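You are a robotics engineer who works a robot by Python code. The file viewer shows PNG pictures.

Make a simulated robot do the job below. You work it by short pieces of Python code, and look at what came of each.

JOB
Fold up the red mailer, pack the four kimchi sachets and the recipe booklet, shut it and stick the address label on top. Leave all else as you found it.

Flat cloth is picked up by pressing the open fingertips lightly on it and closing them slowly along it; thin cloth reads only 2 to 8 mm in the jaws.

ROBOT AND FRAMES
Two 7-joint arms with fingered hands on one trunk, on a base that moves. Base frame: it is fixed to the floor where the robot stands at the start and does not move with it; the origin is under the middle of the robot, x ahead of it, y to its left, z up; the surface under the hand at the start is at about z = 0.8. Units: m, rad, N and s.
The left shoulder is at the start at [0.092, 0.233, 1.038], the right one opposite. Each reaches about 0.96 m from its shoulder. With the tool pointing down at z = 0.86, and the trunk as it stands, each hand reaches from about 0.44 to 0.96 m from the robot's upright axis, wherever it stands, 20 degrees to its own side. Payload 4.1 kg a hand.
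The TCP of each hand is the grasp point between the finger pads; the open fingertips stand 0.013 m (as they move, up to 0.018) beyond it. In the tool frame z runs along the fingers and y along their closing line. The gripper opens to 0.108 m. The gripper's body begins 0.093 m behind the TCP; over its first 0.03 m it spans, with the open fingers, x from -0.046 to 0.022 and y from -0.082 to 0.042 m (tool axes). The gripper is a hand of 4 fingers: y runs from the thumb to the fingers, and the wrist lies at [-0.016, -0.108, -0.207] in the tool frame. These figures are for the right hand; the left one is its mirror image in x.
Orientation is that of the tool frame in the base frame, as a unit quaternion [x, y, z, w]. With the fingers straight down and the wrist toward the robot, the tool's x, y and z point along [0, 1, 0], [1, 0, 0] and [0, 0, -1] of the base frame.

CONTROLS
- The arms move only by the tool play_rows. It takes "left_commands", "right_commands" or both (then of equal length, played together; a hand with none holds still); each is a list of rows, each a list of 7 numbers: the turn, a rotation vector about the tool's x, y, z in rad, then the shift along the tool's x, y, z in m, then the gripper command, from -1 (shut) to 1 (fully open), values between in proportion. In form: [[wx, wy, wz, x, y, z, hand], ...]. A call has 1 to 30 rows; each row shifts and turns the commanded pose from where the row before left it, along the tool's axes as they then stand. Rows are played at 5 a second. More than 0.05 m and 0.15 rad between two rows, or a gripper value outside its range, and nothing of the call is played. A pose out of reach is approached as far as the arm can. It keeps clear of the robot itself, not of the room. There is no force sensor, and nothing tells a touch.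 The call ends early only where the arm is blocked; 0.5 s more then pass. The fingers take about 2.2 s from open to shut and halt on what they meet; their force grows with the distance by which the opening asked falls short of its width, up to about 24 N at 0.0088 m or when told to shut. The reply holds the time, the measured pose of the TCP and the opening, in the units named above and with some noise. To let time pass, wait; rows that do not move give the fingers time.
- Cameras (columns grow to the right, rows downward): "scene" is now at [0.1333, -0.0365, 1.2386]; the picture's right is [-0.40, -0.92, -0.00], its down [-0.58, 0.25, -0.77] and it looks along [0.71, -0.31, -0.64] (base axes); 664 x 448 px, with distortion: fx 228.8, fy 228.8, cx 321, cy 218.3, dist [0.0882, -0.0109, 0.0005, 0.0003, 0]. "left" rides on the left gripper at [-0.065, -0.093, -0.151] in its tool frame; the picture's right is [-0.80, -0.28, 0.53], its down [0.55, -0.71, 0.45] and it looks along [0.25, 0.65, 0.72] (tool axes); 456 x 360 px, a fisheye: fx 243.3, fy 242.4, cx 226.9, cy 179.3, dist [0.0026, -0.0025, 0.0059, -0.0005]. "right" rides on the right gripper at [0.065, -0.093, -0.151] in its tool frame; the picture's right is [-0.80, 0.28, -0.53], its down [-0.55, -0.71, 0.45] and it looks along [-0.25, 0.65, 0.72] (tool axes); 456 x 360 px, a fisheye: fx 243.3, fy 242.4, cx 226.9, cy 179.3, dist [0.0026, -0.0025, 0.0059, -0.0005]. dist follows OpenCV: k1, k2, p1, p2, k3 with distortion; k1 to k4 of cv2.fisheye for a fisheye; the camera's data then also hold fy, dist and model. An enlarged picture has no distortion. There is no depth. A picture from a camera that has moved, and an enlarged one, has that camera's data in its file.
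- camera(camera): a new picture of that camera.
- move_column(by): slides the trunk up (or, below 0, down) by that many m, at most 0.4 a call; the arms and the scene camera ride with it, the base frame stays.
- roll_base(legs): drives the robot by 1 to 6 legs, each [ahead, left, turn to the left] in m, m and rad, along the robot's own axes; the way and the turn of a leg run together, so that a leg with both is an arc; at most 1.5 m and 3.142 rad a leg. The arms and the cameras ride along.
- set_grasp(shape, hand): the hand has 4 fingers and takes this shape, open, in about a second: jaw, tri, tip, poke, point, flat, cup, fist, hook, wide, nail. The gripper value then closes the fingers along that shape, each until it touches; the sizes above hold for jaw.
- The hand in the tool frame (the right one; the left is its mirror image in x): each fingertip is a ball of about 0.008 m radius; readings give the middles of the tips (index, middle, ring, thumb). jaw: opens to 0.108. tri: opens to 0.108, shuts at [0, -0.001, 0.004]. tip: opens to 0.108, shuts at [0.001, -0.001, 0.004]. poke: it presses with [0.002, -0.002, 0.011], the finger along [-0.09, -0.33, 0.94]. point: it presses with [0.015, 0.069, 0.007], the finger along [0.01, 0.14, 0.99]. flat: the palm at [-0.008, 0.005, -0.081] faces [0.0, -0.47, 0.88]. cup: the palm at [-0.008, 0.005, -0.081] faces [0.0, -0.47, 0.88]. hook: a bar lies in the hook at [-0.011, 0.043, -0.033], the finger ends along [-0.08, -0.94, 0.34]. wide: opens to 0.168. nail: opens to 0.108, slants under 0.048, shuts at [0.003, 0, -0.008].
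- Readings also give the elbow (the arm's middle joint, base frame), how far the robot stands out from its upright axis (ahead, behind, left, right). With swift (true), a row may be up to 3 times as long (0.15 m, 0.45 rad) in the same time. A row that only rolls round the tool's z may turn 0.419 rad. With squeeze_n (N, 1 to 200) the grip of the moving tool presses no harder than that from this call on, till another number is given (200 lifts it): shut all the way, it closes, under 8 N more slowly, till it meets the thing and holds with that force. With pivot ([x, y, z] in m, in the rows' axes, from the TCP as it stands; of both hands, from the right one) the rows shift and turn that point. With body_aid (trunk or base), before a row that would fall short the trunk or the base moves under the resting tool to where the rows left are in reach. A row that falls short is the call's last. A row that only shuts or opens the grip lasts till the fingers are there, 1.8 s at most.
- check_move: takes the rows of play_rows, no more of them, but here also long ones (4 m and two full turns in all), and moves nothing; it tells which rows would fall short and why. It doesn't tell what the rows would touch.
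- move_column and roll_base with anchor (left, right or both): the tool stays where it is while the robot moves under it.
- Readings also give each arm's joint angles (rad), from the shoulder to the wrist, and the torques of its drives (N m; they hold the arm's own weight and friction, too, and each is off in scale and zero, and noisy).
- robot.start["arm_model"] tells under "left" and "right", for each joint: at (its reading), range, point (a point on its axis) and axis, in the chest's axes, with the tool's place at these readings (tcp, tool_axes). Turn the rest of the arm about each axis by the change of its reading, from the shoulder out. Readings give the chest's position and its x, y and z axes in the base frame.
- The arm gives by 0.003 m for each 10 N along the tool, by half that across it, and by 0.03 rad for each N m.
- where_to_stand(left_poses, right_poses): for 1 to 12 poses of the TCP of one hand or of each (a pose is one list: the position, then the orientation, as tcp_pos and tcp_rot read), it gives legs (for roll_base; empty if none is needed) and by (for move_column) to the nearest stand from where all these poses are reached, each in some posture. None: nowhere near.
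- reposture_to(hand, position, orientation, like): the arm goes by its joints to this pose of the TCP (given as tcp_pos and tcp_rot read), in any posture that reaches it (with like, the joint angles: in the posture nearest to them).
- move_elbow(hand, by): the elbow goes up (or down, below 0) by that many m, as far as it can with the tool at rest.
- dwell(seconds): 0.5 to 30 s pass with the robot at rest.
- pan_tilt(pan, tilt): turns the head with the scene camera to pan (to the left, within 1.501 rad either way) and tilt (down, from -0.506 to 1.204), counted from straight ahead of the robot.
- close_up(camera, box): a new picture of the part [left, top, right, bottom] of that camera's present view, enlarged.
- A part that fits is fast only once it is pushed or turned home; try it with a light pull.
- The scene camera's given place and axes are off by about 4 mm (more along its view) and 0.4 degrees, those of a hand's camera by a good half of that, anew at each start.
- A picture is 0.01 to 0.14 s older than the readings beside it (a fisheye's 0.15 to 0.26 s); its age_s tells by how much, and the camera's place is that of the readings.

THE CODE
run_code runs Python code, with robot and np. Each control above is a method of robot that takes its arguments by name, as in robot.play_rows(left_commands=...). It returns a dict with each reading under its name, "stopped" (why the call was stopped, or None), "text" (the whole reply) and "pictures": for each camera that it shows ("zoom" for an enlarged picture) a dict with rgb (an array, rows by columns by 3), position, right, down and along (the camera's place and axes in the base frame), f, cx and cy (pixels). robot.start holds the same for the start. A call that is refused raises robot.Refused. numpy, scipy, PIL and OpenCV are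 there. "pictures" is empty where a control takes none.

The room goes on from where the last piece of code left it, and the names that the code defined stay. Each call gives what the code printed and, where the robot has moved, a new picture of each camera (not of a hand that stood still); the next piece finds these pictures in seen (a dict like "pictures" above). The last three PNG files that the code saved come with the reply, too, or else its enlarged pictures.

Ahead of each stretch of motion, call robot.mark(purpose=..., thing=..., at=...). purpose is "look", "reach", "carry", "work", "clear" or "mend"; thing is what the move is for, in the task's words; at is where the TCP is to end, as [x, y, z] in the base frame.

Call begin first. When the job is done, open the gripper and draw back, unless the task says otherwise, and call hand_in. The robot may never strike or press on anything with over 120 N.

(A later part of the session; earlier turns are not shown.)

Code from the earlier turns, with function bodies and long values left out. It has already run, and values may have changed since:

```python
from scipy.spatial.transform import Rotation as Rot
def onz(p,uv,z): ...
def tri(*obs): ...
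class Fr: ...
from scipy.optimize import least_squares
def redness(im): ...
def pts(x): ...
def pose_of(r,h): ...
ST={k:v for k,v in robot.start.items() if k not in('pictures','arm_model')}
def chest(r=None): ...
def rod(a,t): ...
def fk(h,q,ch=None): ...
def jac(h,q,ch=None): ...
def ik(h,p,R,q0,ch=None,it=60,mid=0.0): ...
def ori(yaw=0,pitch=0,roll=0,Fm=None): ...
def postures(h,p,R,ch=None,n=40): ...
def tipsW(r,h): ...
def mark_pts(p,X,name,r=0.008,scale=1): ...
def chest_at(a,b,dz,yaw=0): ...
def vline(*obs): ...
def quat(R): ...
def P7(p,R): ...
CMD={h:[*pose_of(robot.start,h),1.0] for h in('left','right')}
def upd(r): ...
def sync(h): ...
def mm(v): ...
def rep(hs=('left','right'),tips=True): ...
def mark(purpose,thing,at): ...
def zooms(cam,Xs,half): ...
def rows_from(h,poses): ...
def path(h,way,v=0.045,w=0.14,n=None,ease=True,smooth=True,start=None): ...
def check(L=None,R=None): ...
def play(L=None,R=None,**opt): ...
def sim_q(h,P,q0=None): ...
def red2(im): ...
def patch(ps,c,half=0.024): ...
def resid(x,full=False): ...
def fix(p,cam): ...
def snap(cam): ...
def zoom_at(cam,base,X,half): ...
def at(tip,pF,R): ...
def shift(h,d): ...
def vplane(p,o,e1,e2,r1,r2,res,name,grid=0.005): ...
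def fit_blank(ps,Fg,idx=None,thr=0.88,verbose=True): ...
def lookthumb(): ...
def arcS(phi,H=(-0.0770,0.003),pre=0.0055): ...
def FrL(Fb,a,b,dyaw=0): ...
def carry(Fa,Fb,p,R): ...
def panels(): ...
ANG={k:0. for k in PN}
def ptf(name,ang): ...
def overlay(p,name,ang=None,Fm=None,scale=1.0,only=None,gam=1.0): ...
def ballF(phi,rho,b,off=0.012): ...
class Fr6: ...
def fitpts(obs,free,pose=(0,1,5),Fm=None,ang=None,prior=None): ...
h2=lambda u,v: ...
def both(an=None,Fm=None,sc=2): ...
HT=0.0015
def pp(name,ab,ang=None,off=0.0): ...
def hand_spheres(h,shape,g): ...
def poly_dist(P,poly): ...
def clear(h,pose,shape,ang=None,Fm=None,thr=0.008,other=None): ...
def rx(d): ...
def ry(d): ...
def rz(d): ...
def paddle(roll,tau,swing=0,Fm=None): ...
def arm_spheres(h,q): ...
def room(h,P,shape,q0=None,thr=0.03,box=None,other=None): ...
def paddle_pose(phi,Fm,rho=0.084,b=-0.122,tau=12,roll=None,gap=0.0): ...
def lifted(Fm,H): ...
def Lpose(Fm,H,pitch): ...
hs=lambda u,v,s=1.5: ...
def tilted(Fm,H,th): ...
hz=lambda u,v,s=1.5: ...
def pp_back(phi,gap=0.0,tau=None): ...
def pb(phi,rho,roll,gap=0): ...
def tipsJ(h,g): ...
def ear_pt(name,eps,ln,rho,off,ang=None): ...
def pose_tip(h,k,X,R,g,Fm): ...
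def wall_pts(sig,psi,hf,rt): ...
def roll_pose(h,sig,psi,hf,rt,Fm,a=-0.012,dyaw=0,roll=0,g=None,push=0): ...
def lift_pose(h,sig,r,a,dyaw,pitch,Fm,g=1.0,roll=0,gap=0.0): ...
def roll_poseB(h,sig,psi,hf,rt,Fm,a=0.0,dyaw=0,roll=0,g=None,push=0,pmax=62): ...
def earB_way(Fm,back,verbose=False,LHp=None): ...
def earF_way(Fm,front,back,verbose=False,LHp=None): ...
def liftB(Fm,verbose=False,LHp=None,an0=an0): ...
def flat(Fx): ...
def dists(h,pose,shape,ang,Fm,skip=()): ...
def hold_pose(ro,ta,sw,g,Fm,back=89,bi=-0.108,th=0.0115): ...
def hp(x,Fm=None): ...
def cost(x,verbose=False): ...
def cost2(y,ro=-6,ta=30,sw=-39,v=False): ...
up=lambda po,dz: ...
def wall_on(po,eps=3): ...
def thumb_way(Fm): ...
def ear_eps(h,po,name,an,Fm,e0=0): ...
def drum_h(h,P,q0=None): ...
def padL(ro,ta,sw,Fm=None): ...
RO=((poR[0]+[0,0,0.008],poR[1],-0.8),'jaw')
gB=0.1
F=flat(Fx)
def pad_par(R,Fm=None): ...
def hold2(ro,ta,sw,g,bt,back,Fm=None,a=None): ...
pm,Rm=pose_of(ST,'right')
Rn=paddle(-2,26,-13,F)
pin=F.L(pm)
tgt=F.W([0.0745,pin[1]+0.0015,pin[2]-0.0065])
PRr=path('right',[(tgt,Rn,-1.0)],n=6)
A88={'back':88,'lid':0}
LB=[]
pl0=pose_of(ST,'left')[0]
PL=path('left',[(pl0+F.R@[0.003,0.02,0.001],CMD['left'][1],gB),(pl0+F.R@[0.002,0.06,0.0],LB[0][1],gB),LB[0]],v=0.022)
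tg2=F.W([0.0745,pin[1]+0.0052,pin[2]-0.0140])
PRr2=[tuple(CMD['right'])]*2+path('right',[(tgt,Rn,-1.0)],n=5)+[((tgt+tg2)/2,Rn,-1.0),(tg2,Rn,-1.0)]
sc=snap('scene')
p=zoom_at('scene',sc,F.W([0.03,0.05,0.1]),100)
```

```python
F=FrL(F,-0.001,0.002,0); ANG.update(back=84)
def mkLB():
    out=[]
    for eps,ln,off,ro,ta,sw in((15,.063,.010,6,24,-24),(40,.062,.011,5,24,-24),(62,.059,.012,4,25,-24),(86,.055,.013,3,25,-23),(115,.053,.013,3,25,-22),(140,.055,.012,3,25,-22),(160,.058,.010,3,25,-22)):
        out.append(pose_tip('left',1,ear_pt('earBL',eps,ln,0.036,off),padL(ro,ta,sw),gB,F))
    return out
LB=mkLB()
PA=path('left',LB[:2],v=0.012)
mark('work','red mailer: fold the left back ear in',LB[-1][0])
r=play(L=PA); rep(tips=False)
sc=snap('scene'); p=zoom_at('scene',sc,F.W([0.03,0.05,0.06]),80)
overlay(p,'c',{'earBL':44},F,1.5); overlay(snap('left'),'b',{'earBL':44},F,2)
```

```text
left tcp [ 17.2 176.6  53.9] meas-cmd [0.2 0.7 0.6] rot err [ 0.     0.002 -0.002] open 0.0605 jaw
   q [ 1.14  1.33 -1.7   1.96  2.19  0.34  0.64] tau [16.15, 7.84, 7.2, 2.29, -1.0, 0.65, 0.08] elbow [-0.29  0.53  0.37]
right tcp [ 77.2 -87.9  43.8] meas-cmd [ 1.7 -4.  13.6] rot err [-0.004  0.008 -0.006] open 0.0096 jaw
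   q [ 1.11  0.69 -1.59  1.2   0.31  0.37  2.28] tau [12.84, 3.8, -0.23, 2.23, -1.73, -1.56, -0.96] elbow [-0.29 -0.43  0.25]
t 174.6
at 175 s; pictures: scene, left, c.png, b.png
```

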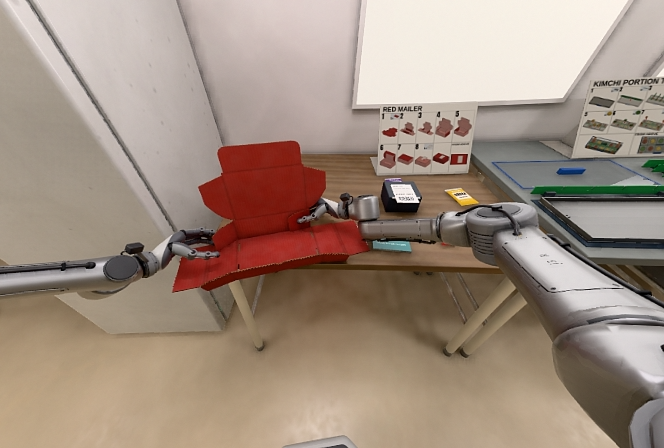

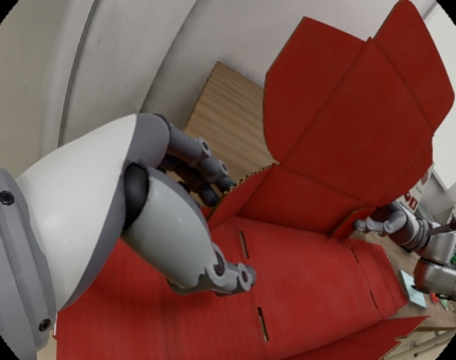

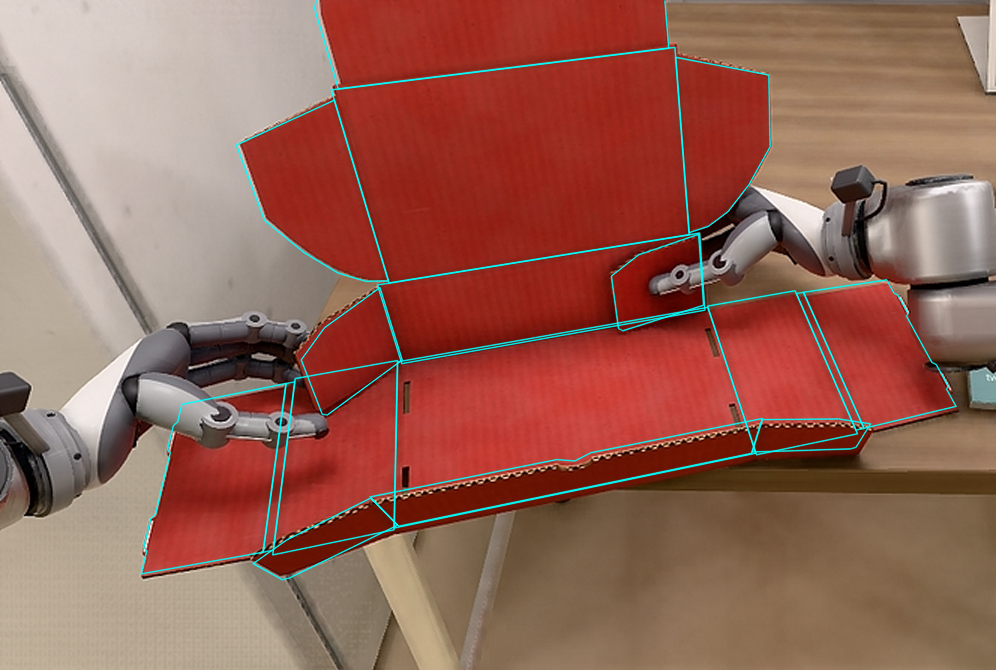

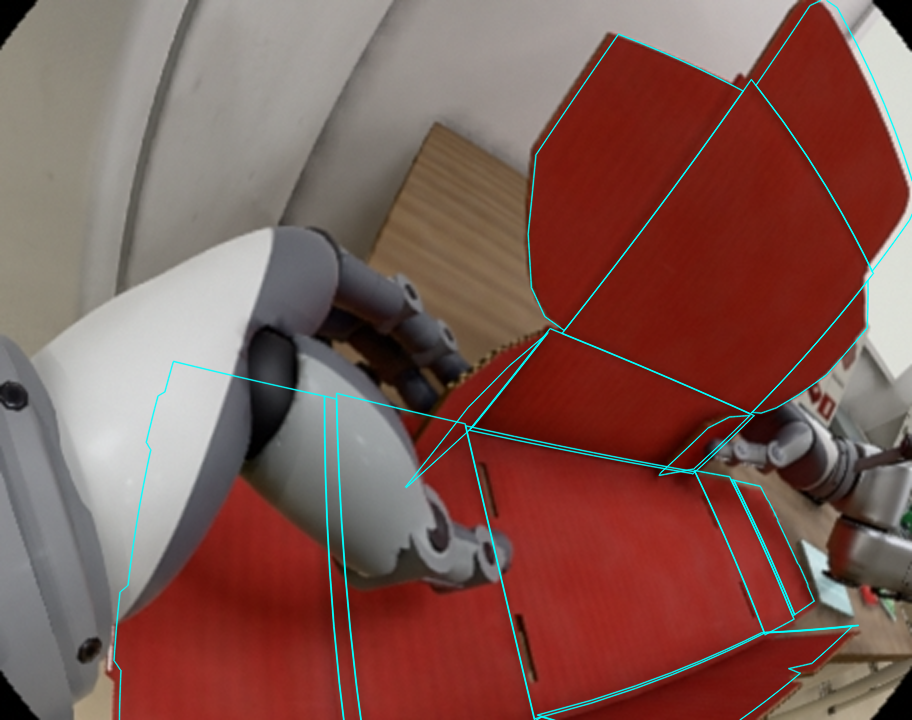

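```python
PA=path('left',LB[2:],v=0.015)
r=play(L=PA); rep(tips=False)
sc=snap('scene'); p=zoom_at('scene',sc,F.W([0.03,0.05,0.06]),80)
overlay(p,'c',{'earBL':165},F,1.5); both({'earBL':165},F)
```

```text
left tcp [18.4 73.1 53.3] meas-cmd [-0.3  1.3  1. ] rot err [-0.006 -0.001 -0.001] open 0.0600 jaw
   q [ 1.32  1.12 -1.82  1.95  2.5   0.47  0.4 ] tau [21.01, 5.03, 8.04, 1.13, -0.87, 0.96, -0.12] elbow [-0.23  0.47  0.37]
right tcp [ 77.1 -88.2  43.5] meas-cmd [ 1.6 -4.3 13.3] rot err [-0.006  0.008 -0.002] open 0.0098 jaw
   q [ 1.11  0.69 -1.58  1.2   0.31  0.37  2.28] tau [12.06, 3.43, -0.23, 3.65, -1.97, -0.85, -0.99] elbow [-0.29 -0.43  0.25]
t 176.9
at 177 s; pictures: scene, left, c.png, a.png, b.png
```

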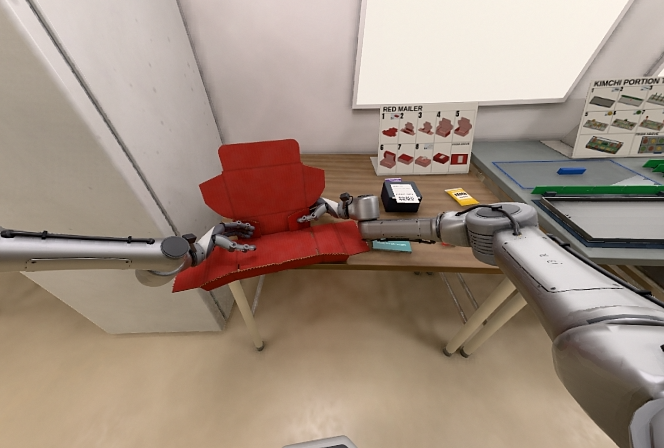

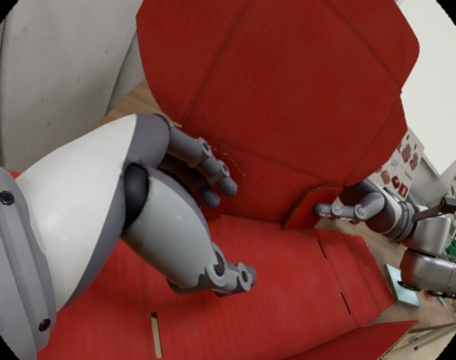

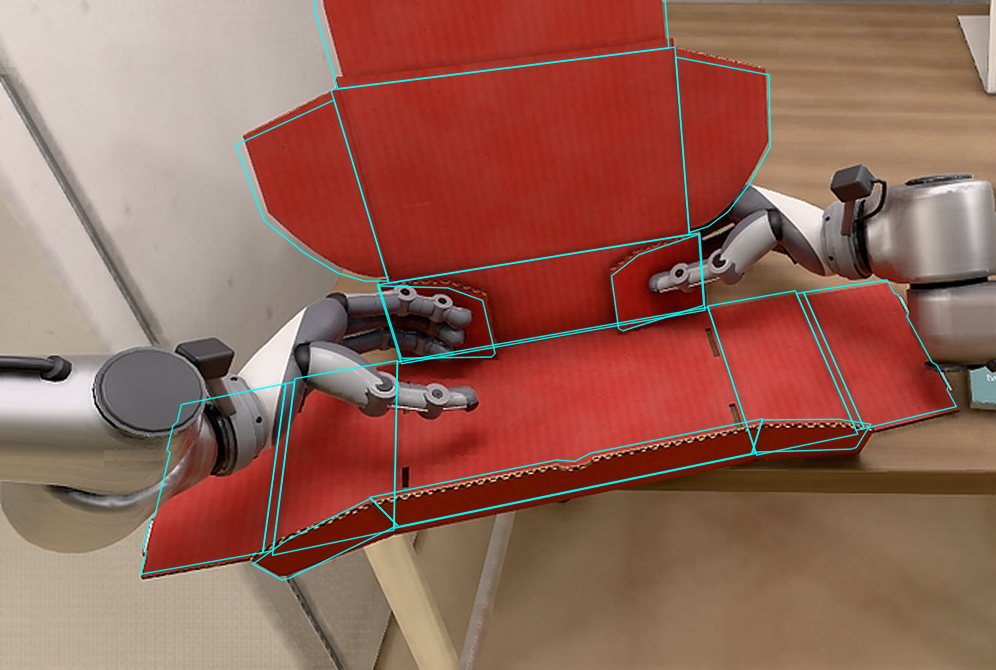

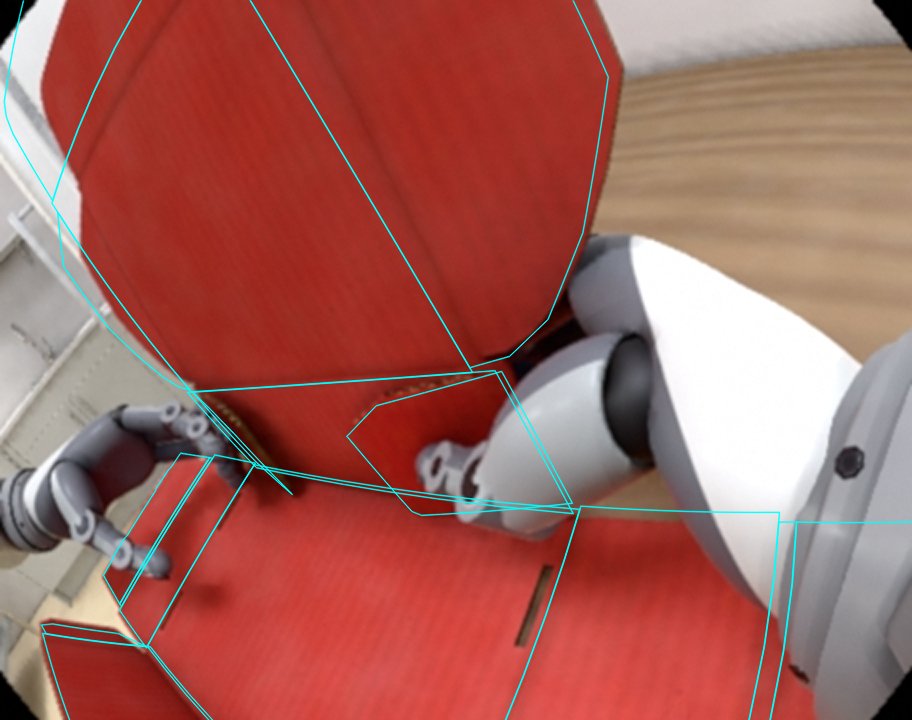

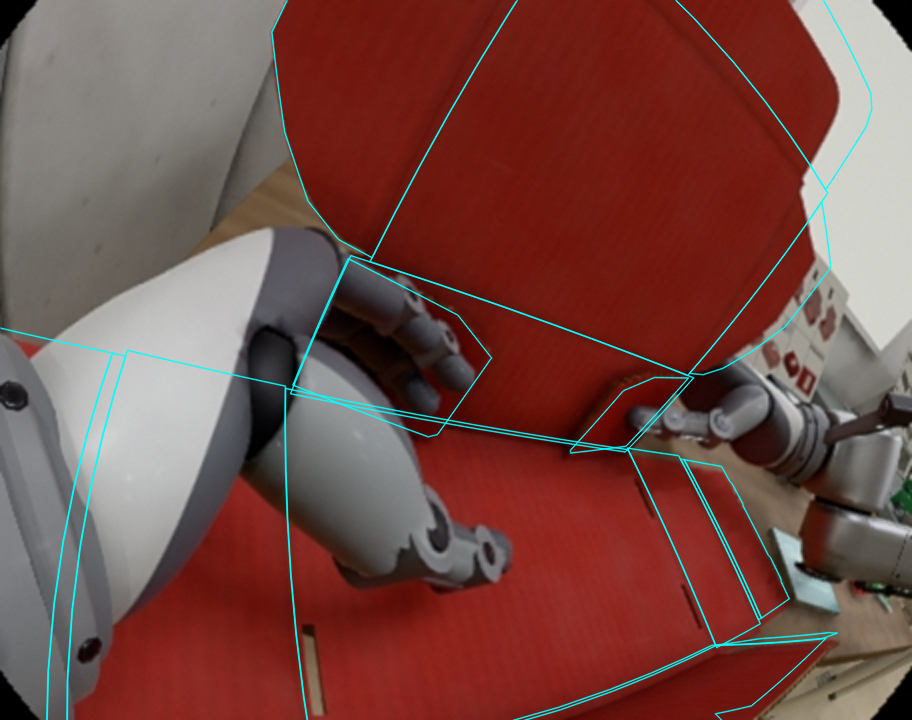

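```python
ANG.update(earBL=88,front=68,earFL=-14)
def PLm(X,ro,ta,sw,g,k=1): return pose_tip('left',k,np.array(X),padL(ro,ta,sw),g,F)
OUT=[PLm((.036,.125,.04),3,25,-23,gB),PLm((.018,.2,.042),3,25,-25,gB),PLm((-.012,.240,.042),2,24,-28,gB),PLm((-.125,.242,.036),0,23,-34,gB),PLm((-.140,.192,.034),0,23,-36,gB)]
ARC=[PLm((-.105,.190,.035),0,23,-36,0.15),PLm((-.068,.182,.037),0,23,-34,0.2),PLm((-.040,.160,.039),0,23,-28,0.25),PLm((-.028,.130,.040),0,23,-22,0.25),PLm((-.030,.100,.040),0,23,-17,0.15),PLm((-.040,.080,.040),0,23,-15,-0.15)]
FIN=PLm((-.0915,.077,.045),0,23,-14,-0.78,k=3)
PO=path('left',OUT,v=0.035); PA=path('left',ARC,v=0.015,start=PO[-1],ease=False); PF=path('left',[FIN],n=5,start=PA[-1],ease=False)
print(len(PO),len(PA)); print([clear('left',po,'jaw',{},F,0.003) for po in PO[3:]])
for fr in (68,86):
    e=-14; es=[]
    for po in PA+PF:
        e=ear_eps('left',po,'earFL',{'front':fr},F,e) or e; d=dists('left',po,'jaw',{'front':fr,'earFL':e},F); es.append((e,round(d['front'][0]*1000),d['front'][1]))
    print(fr,es)
print([clear('left',po,'jaw',{'front':90,'earFL':166},F,0.003) for po in PF[-1:]])
room('left',PO+PA+PF,'jaw',None,0.04,box={'earFL':90}); print(drum_h('left',PO+PA+PF)); check(L=PO+PA+PF)
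```

```text
11 12
[[], [], [], [], [], [], [], []]
68 [(np.float64(-8.0), 53, 'indextip'), (np.float64(4.0), 48, 'indextip'), (np.float64(19.0), 46, 'indextip'), (np.float64(34.0), 47, 'indextip'), (np.float64(46.0), 47, 'thumbtip'), (np.float64(61.0), 34, 'thumbtip'), (np.float64(76.0), 22, 'thumbtip'), (np.float64(91.0), 9, 'thumbtip'), (np.float64(103.0), 0, 'thumbtip'), (np.float64(103.0), -7, 'thumbtip'), (np.float64(103.0), -12, 'thumb'), (np.float64(103.0), -11, 'thumbtip'), (np.float64(103.0), -10, 'thumb'), (np.float64(103.0), -9, 'thumb'), (np.float64(103.0), -9, 'thumb'), (np.float64(103.0), -9, 'thumb'), (np.float64(103.0), -8, 'thumb')]
86 [(np.float64(-14.0), 61, 'indextip'), (np.float64(-5.0), 53, 'indextip'), (np.float64(7.0), 47, 'indextip'), (np.float64(19.0), 43, 'indextip'), (np.float64(34.0), 42, 'indextip'), (np.float64(55.0), 41, 'indextip'), (np.float64(73.0), 33, 'thumbtip'), (np.float64(88.0), 22, 'thumbtip'), (np.float64(106.0), 15, 'thumbtip'), (np.float64(121.0), 10, 'thumb'), (np.float64(136.0), 3, 'thumb'), (np.float64(136.0), -4, 'thumb'), (np.float64(136.0), -4, 'thumb'), (np.float64(136.0), -4, 'thumb'), (np.float64(136.0), -4, 'thumb'), (np.float64(136.0), -4, 'thumb'), (np.float64(136.0), -4, 'thumb')]
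[['thumbtip-front -0', 'indextip-earFL -5']]
left rows 28 ik err 0.0000 q [ 1.13  1.24 -1.7   2.13  2.31  0.4   0.38] {'table': (0.02, 'ring', 24)}
[999, 999, 999, 999, 999, 999, 999, 999, 999, 999, 999, 999, 999, 999, 999, 999, 999, 999, 999, 999, 999, 999, 999, 999, 999, 999, 999, 999]
check: every row is in reach
left fingertips at the last pose, as now bent (base frame): [[0.399, 0.096, 0.851], [0.398, 0.105, 0.834], [0.398, 0.115, 0.819], [0.323, 0.1, 0.843]]
at 177 s; pictures: scene
```

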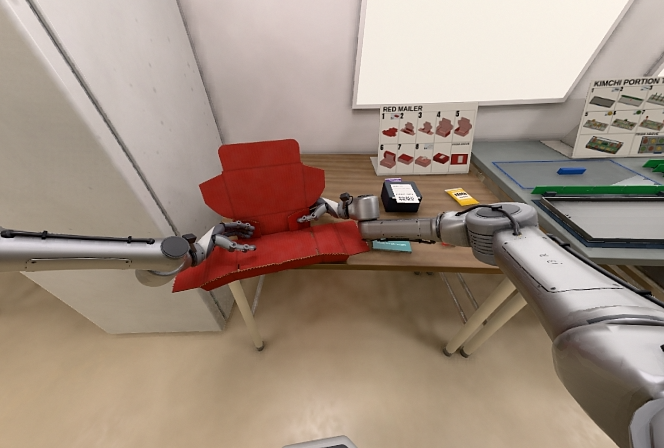

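```python
OUT[-2]=PLm((-.125,.245,.036),0,23,-34,0.35); OUT[-1]=PLm((-.140,.192,.034),0,23,-36,0.5)
ARC=[PLm((-.105,.190,.035),0,23,-36,0.55),PLm((-.068,.182,.037),0,23,-36,0.55),PLm((-.042,.160,.039),0,23,-36,0.55),PLm((-.031,.130,.040),0,23,-35,0.55),PLm((-.033,.104,.040),0,23,-30,0.45),PLm((-.040,.086,.040),0,23,-24,0.2)]
FIN=PLm((-.0925,.077,.045),0,23,-18,-0.76,k=3)
PO=path('left',OUT,v=0.035); PA=path('left',ARC,v=0.015,start=PO[-1],ease=False); PF=path('left',[FIN],n=6,start=PA[-1],ease=False)
print([clear('left',po,'jaw',{},F,0.003) for po in PO[3:]])
for fr in (58,68,86):
    es=[]
    for po in PA+PF:
        d=dists('left',po,'jaw',{'front':fr},F); es.append((round(d['front'][0]*1000),d['front'][1][:6]))
    print(fr,es[5:])
room('left',PO+PA+PF,'jaw',None,0.04,box={'earFL':90})
mark('reach','red mailer: left front ear',PO[-1][0])
r=play(L=PO); rep(('left',))
sc=snap('scene'); p=zoom_at('scene',sc,F.W([0.0,0.05,0.06]),80)
overlay(p,'c',None,F,1.5); both(None,F)
```

```text
[[], [], [], [], [], [], [], [], []]
58 [(39, 'thumbt'), (26, 'thumbt'), (16, 'thumbt'), (7, 'thumb'), (0, 'thumb'), (-7, 'thumb'), (-14, 'thumb'), (-13, 'thumb'), (-12, 'thumb'), (-10, 'thumb'), (-7, 'thumb'), (-4, 'thumb'), (-1, 'thumb')]
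68 [(48, 'thumbt'), (35, 'thumbt'), (25, 'thumbt'), (17, 'thumb'), (11, 'thumb'), (5, 'thumb'), (-6, 'thumb'), (-9, 'thumb'), (-11, 'thumb'), (-13, 'thumb'), (-15, 'thumb'), (-13, 'thumb'), (-10, 'thumb')]
86 [(41, 'indext'), (41, 'indext'), (40, 'thumbt'), (33, 'thumbt'), (29, 'thumb'), (24, 'thumb'), (14, 'thumb'), (12, 'thumb'), (10, 'thumb'), (7, 'thumb'), (5, 'thumb'), (2, 'thumbt'), (-2, 'thumbt')]
left rows 30 ik err 0.0007 q [ 1.6   0.99 -2.42  2.17  2.19  0.94  0.73] {'table': (0.022, 'ring', 25)}
left tcp [-187.9  180.2   41.1] meas-cmd [-0.2  0.9  1.6] rot err [-0.003 -0.006 -0.002] open 0.0831 jaw
   tips tool [[-9.5, 48.3, 4.7], [10.3, 48.0, 4.2], [27.8, 49.6, 1.3], [5.4, -49.3, 2.3]] 
   tips F [[-140.2, 184.8, 53.3], [-140.6, 192.8, 35.2], [-139.9, 202.5, 20.3], [-234.6, 167.6, 30.0]]
   q [ 0.81  1.46 -1.78  2.5   2.15  0.98  0.17] tau [9.67, 9.59, 4.05, 6.79, -1.1, 0.6, 0.0] elbow [-0.36  0.58  0.34]
t 179.8
at 180 s; pictures: scene, left, c.png, a.png, b.png
```

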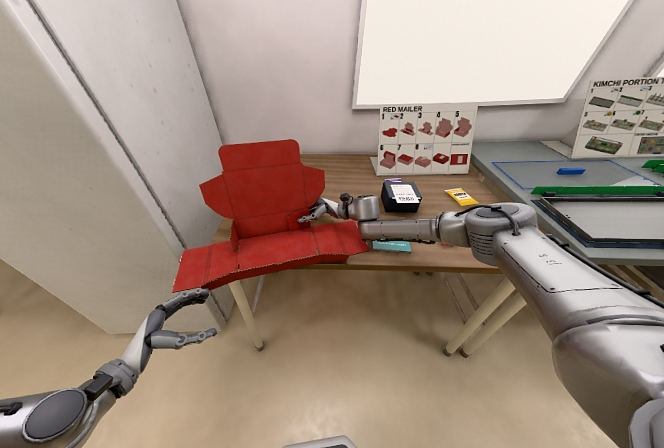

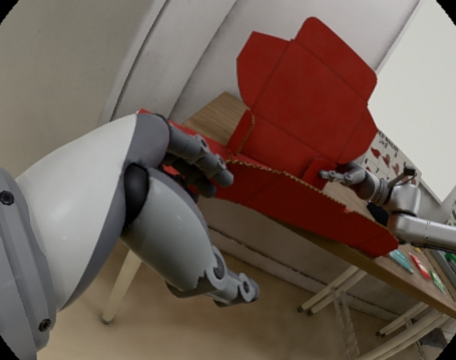

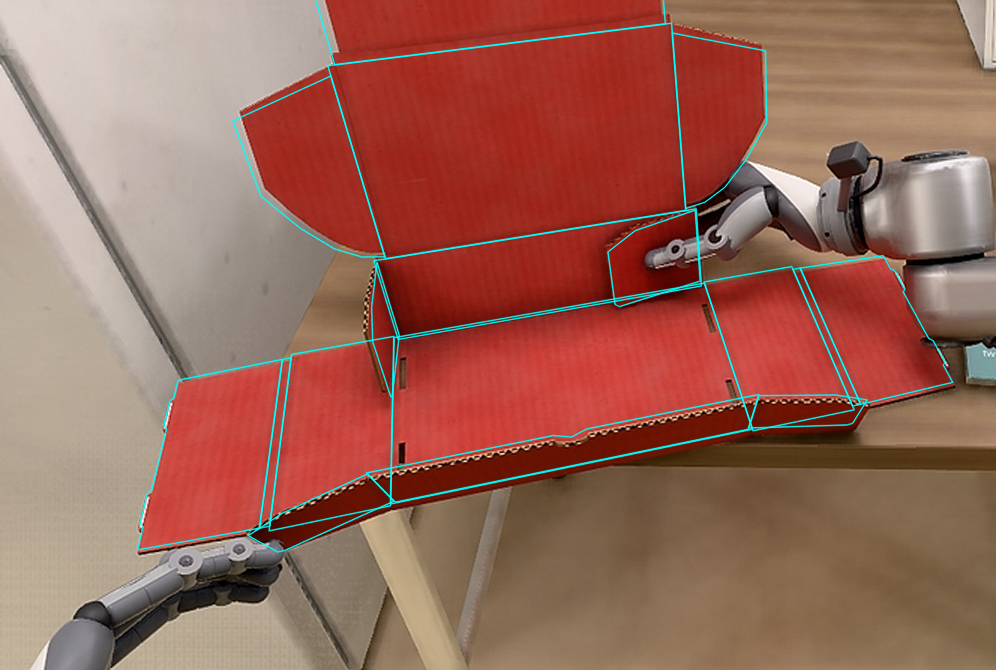

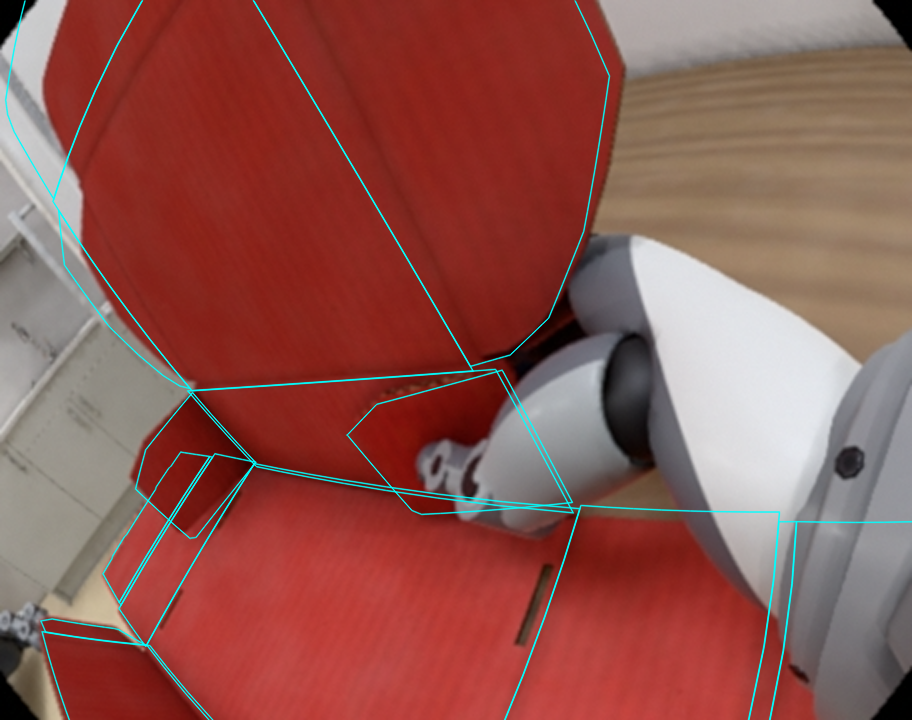

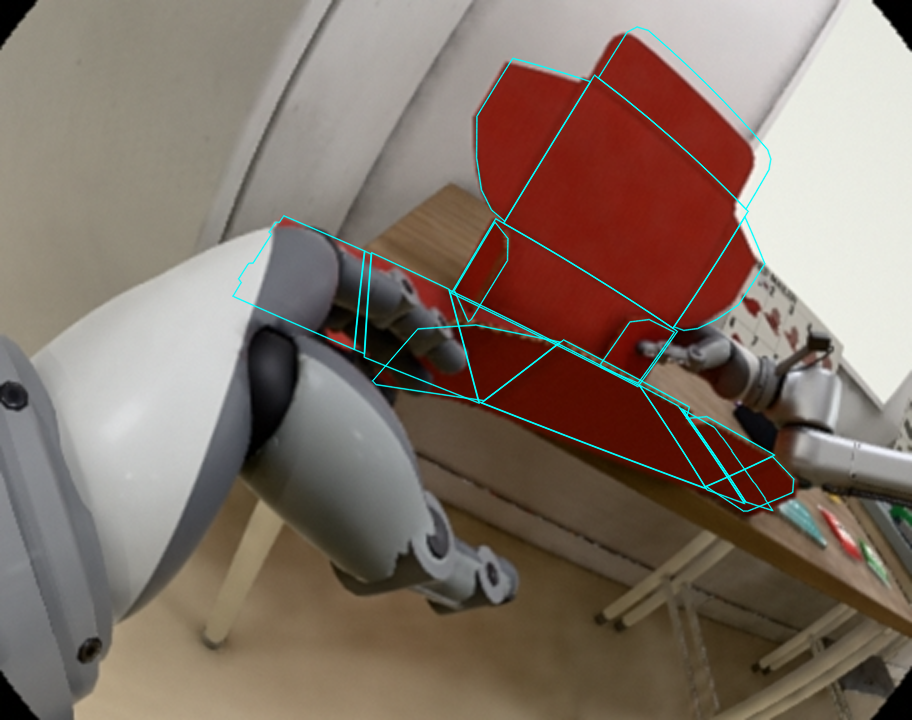

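```python
ANG.update(earBL=83)
mark('work','red mailer: fold the left front ear in',PF[-1][0])
r=play(L=PA[:7]); rep(('left',))
sc=snap('scene'); p=zoom_at('scene',sc,F.W([0.0,0.05,0.06]),80)
an={'front':80,'earFL':75}
overlay(p,'c',an,F,1.5); both(an,F)
```

```text
left tcp [-93.6 152.5  45.1] meas-cmd [0.5 1.2 1.1] rot err [-0.    -0.001  0.001] open 0.0846 jaw
   tips tool [[-8.0, 49.7, 4.7], [9.7, 49.8, 4.8], [27.8, 49.6, 1.3], [5.4, -48.6, 3.1]] 
   tips F [[-44.5, 157.8, 56.1], [-44.4, 164.7, 39.8], [-45.5, 174.8, 24.4], [-139.4, 139.5, 33.7]]
   q [ 0.98  1.35 -1.72  2.32  2.36  0.87  0.19] tau [12.76, 8.47, 6.35, 5.33, -0.95, 0.6, -0.01] elbow [-0.31  0.55  0.34]
t 181.8
at 182 s; pictures: scene, left, c.png, a.png, b.png
```

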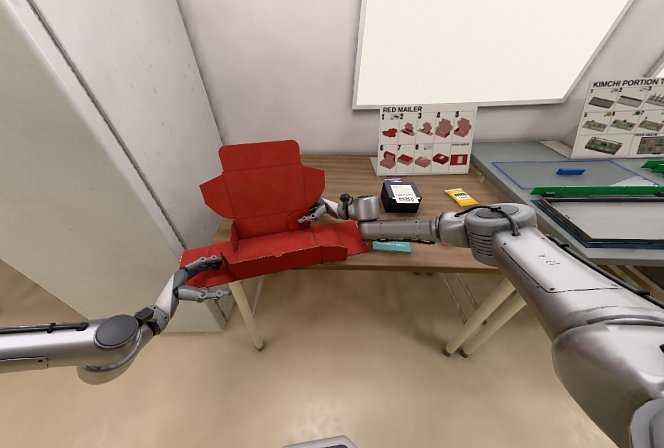

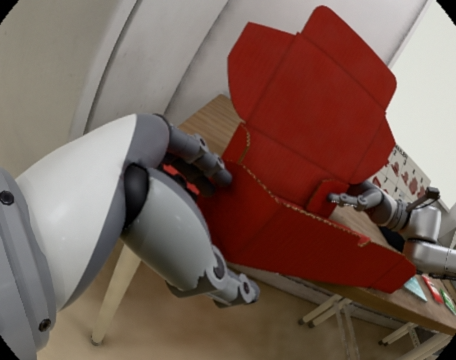

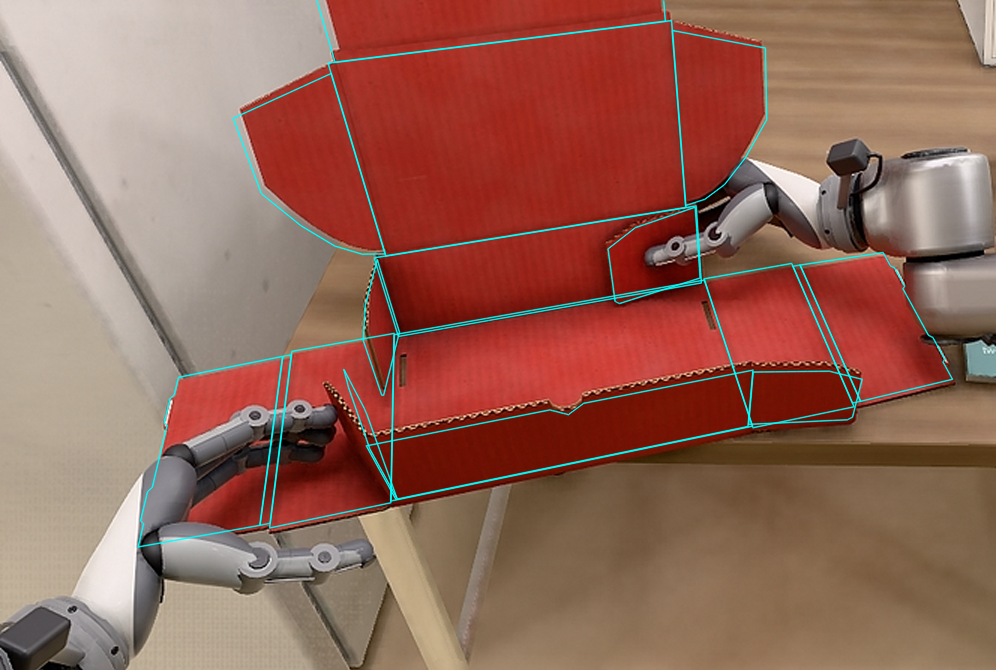

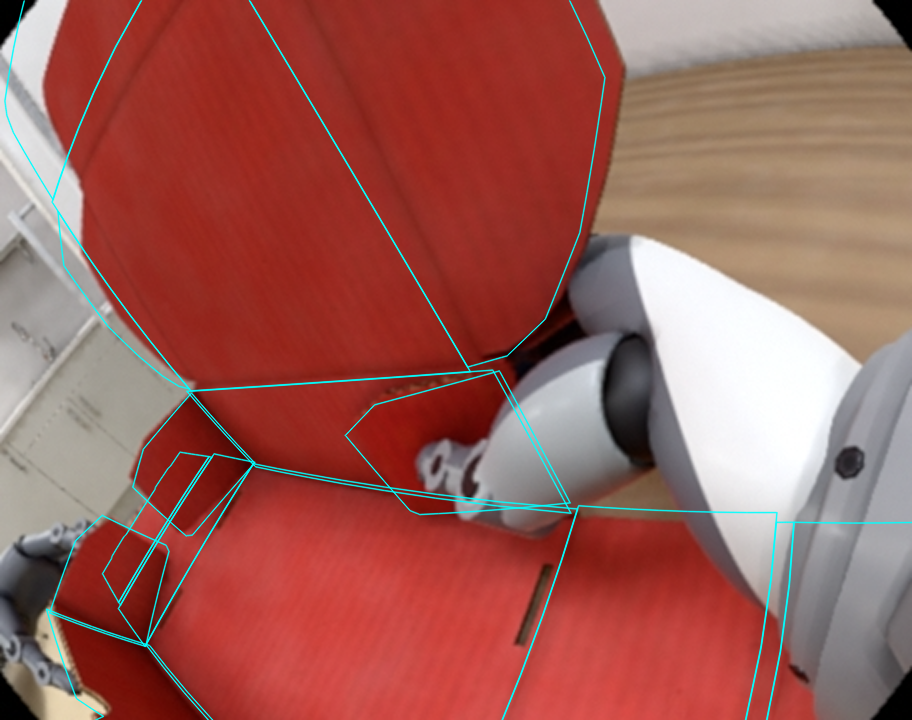

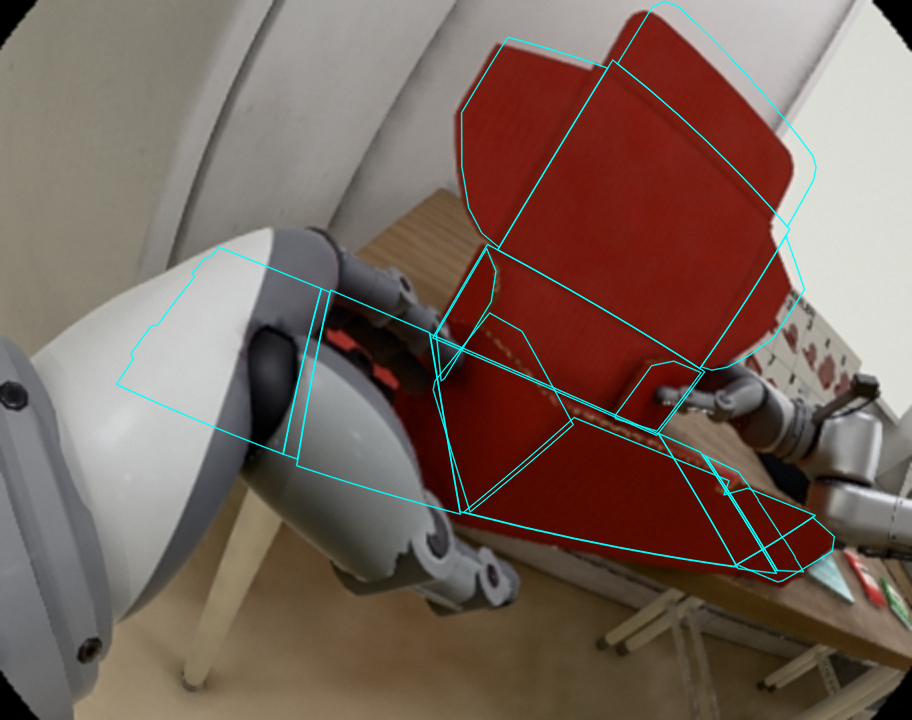

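```python
r=play(L=PA[7:]+PF+[PF[-1]]); rep(('left',))
sc=snap('scene'); p=zoom_at('scene',sc,F.W([0.0,0.05,0.06]),80)
an={'front':90,'earFL':163}
overlay(p,'c',an,F,1.5); both(an,F)
```

```text
left tcp [-77.7  79.   46.4] meas-cmd [-0.5 -0.2  0.5] rot err [ 0.     0.005 -0.001] open 0.0267 jaw
   tips tool [[-8.2, 16.5, 3.3], [9.7, 18.3, 3.6], [27.5, 18.7, 0.0], [0.3, -14.1, 1.0]] 
   tips F [[-61.3, 72.2, 52.4], [-59.5, 78.9, 35.8], [-59.0, 89.3, 20.9], [-91.8, 78.6, 45.9]]
   q [ 1.11  1.24 -1.69  2.17  2.41  0.48  0.28] tau [16.31, 7.87, 7.43, 2.39, -0.79, 1.07, -0.07] elbow [-0.27  0.52  0.35]
t 184.7
at 185 s; pictures: scene, left, c.png, a.png, b.png
```

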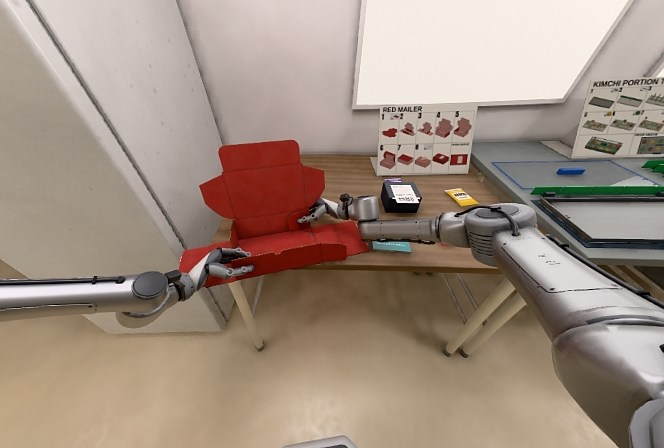

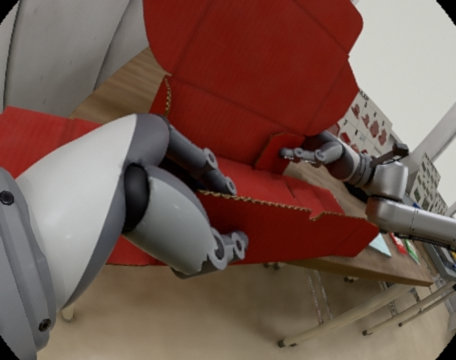

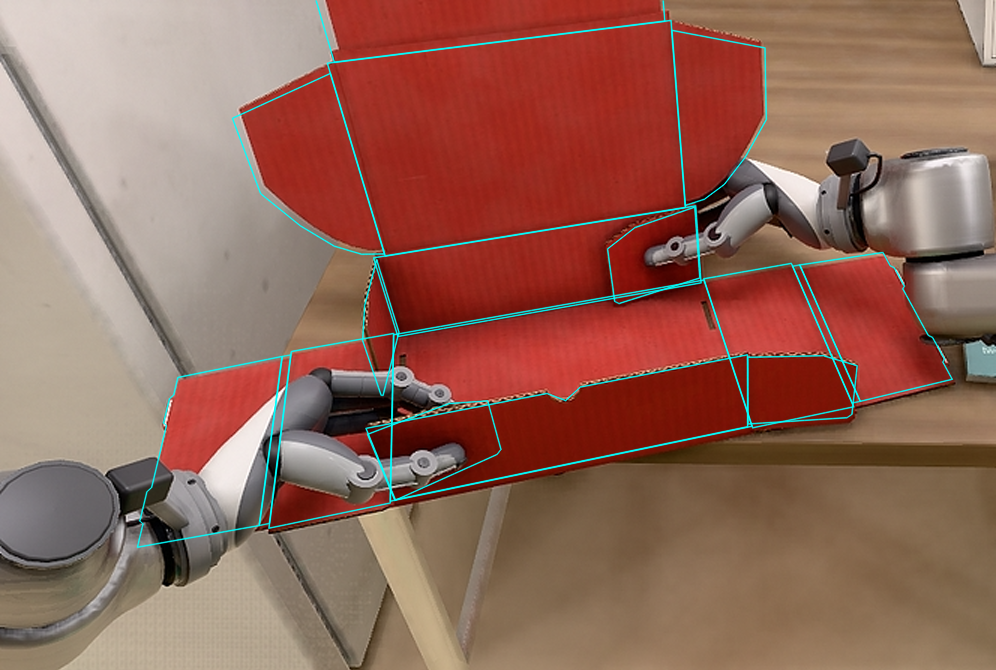

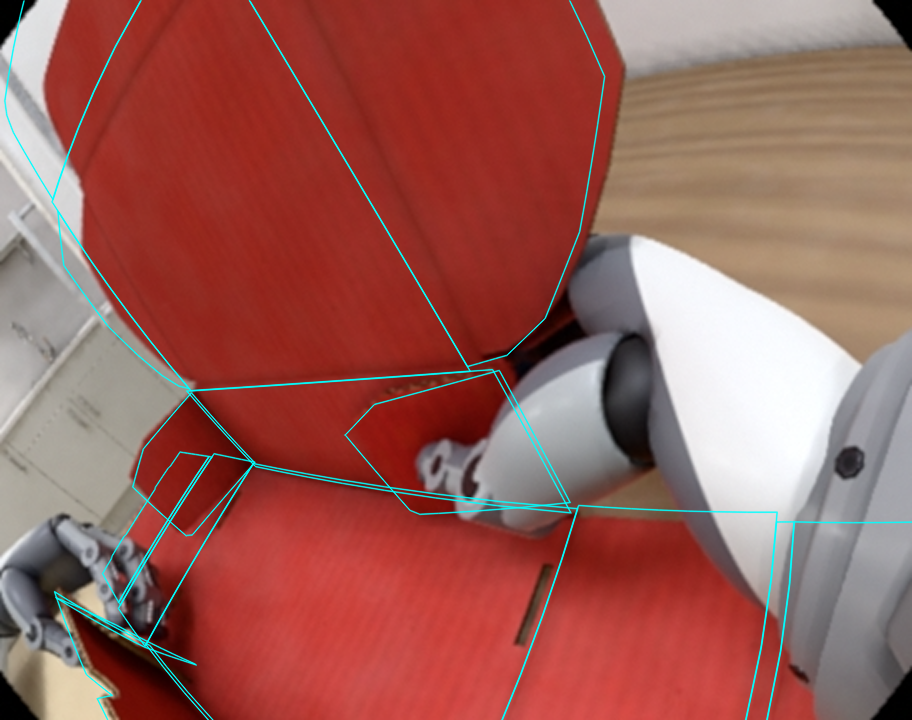

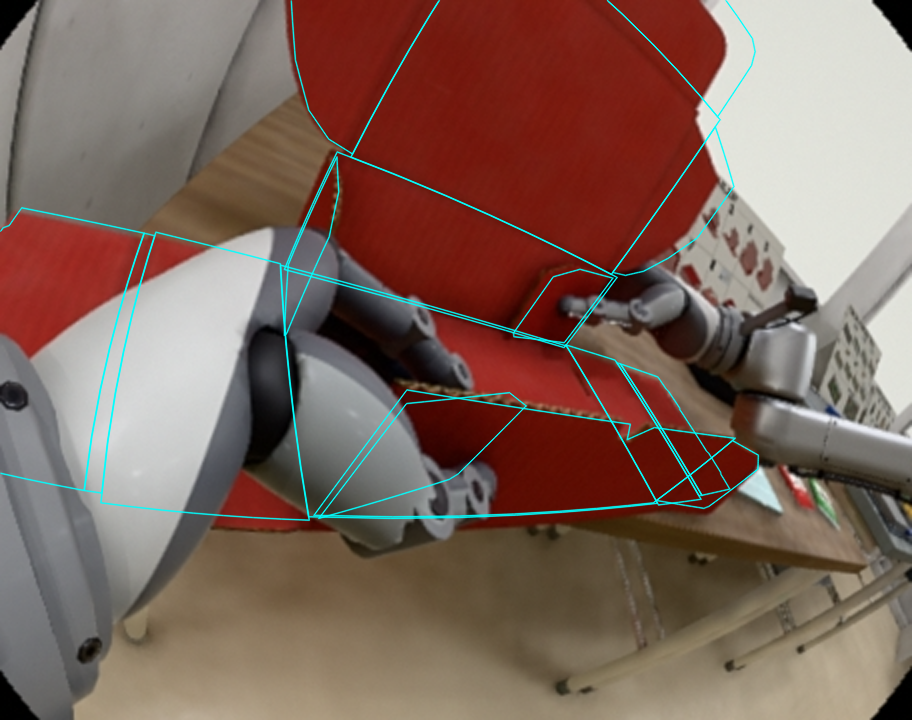

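```python
REL=[PLm((-.0925,.082,.045),0,23,-19,-0.45,k=3),PLm((-.0925,.098,.045),0,23,-20,-0.15,k=3),PLm((-.0935,.125,.045),0,23,-21,-0.1,k=3),PLm((-.097,.165,.046),0,22,-23,0.0,k=3)]
def liftL(Fm,a=0.004):
    way=[]
    for sig,r,ro,ta,sw,gap in((0,.143,0,14,-28,.014),(0,.143,0,14,-28,.003),(15,.142,-3,16,-27,0),(32,.141,-18,20,-25,0),(50,.139,-42,24,-22,0),(70,.138,-68,27,-20,0),(88,.137,-88,28,-20,0)):
        f,_=wall_pts(sig,0,r,0); sg=np.radians(sig); f=f+gap*np.array([-np.sin(sg),-np.cos(sg)])
        way.append(pose_tip('left',0,np.array([a,0.1285-f[0],f[1]]),padL(ro,ta,sw,Fm),1.0 if sig<30 else np.interp(sig,[30,80],[1,0.55]),Fm))
    return way
wL=liftL(F)
APP=[PLm((-.015,.27,.046),0,19,-26,0.5,k=0),PLm((.0,.318,.022),0,15,-28,0.9,k=0),PLm((.004,.316,-.018),0,14,-28,1.0,k=0),wL[0]]
P1=path('left',REL,v=0.012,ease=False); P2=path('left',APP,v=0.03,start=P1[-1]); P3=path('left',wL[1:],v=0.02,w=0.13,start=P2[-1])
RO_=[roll_poseB('left',90,psi,hf,rt,F,a=0.011) for psi,hf,rt in((30,.04,.05),(60,.038,.048),(90,.036,.046),(120,.035,.045),(150,.035,.044),(180,.035,.044))]
P4=path('left',RO_,v=0.01,w=0.1,start=P3[-1])
print(len(P1),len(P2),len(P3),len(P4))
A_={'front':82,'earFL':88,'earBL':88}
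print([clear('left',po,'jaw',A_,F,0.004) for po in P2])
for po,sig in zip(wL,(0,0,15,32,50,70,88)): print(sig,mm(F.L(po[0]+po[1]@tipsJ('left',po[2])[3])),[c for c in clear('left',po,'jaw',{**A_,'sideL':sig},F,0.006) if 'table' not in c])
for po,psi in zip(RO_,range(30,181,30)): print(psi,'g %.2f'%po[2],clear('left',po,'jaw',{**A_,'sideL':90,'rimL':psi/2,'innerL':psi/2,'earFL':91,'earBL':91},F,0.005,other=RO))
room('left',P1+P2+P3+P4,'jaw',None,0.04,box={'sideL':90}); check(L=P1+P2); r=robot.check_move(left_commands=rows_from('left',REL[-1:]+APP+wL[1:]+RO_)); print(r['text'])
```

```text
8 10 16 17
[[], [], [], ['ringtip-innerL 3'], ['ringtip-table -1'], ['ringtip-table -16'], ['ringtip-table -42'], ['ringtip-table -62'], ['ringtip-table -65'], ['ringtip-table -65']]
0 [-117.1  260.8  -41.2] []
0 [-117.1  260.8  -30.2] ['index-innerL -2']
15 [-116.3  261.9    4.1] ['index-innerL -1']
32 [-105.9  263.    15.9] ['indextip-innerL -0']
50 [-69.4 258.5  21.9] ['indextip-innerL 0']
70 [-21.1 232.1  38.7] ['indextip-innerL -0']
88 [ 14.8 190.7  51.7] ['indextip-innerL 0']
30 g 0.53 ['midtip-innerL 0']
60 g 0.45 ['thumbtip-earBL 5', 'thumbtip-sideL 1', 'indextip-innerL 0']
90 g 0.26 ['thumbtip-earBL 5', 'thumbtip-sideL 0', 'indextip-innerL 0']
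120 g -0.04 ['thumbtip-earBL 4', 'thumbtip-sideL -0', 'midtip-innerL 0']
150 g -0.41 ['thumbtip-earBL 4', 'thumbtip-sideL -1', 'midtip-innerL 0']
180 g -0.83 ['midtip-earBL 3', 'thumbtip-sideL -1', 'indextip-innerL 0']
left rows 51 ik err 0.0002 q [ 1.61  0.98 -2.23  1.45 -0.15  0.6   1.43] {'table': (0.019, 'ring', 0)}
check: every row is in reach
left fingertips at the last pose, as now bent (base frame): [[0.368, 0.293, 0.777], [0.369, 0.298, 0.759], [0.367, 0.304, 0.742], [0.343, 0.29, 0.769]]
every row is in reach
left fingertips at the last pose, as now bent (base frame): [[0.435, 0.146, 0.838], [0.453, 0.147, 0.838], [0.471, 0.15, 0.84], [0.439, 0.172, 0.84]]
at 185 s; pictures: scene
```

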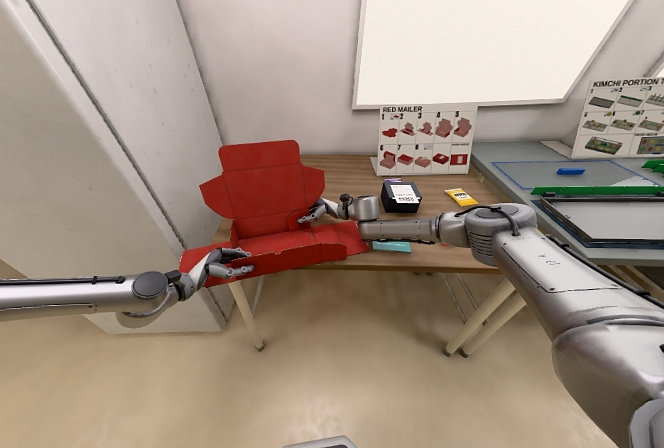

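```python
APP[0]=PLm((-.015,.27,.055),0,19,-26,0.5,k=0); APP[1]=PLm((.0,.32,.026),0,15,-28,0.9,k=0)
P12=path('left',REL,v=0.012,ease=False); P12+=path('left',APP,v=0.03,start=P12[-1])
mark('reach','red mailer: left side wall',P12[-1][0])
r=play(L=P12); rep(('left',))
sc=snap('scene'); p=zoom_at('scene',sc,F.W([0.0,0.08,0.06]),80)
an={'front':80,'earFL':85}
overlay(p,'c',an,F,1.5); both(an,F)
```

```text
left tcp [-56.7 269.2 -30.6] meas-cmd [ 0.2 -0.1  1.2] rot err [-0.001 -0.     0.002] open 0.1057 jaw
   tips tool [[-9.8, 60.2, 4.1], [9.8, 59.9, 4.8], [26.9, 60.7, 1.7], [6.6, -60.5, 2.3]] 
   tips F [[3.4, 271.0, -19.9], [3.3, 275.1, -39.1], [3.7, 282.3, -54.9], [-116.3, 260.4, -39.7]]
   q [ 0.6   1.32 -1.56  1.82  1.4   0.72  1.14] tau [11.78, 14.24, 5.85, 3.52, -0.87, 1.04, -0.12] elbow [-0.37  0.57  0.28]
t 189.2
at 189 s; pictures: scene, left, c.png, a.png, b.png
```

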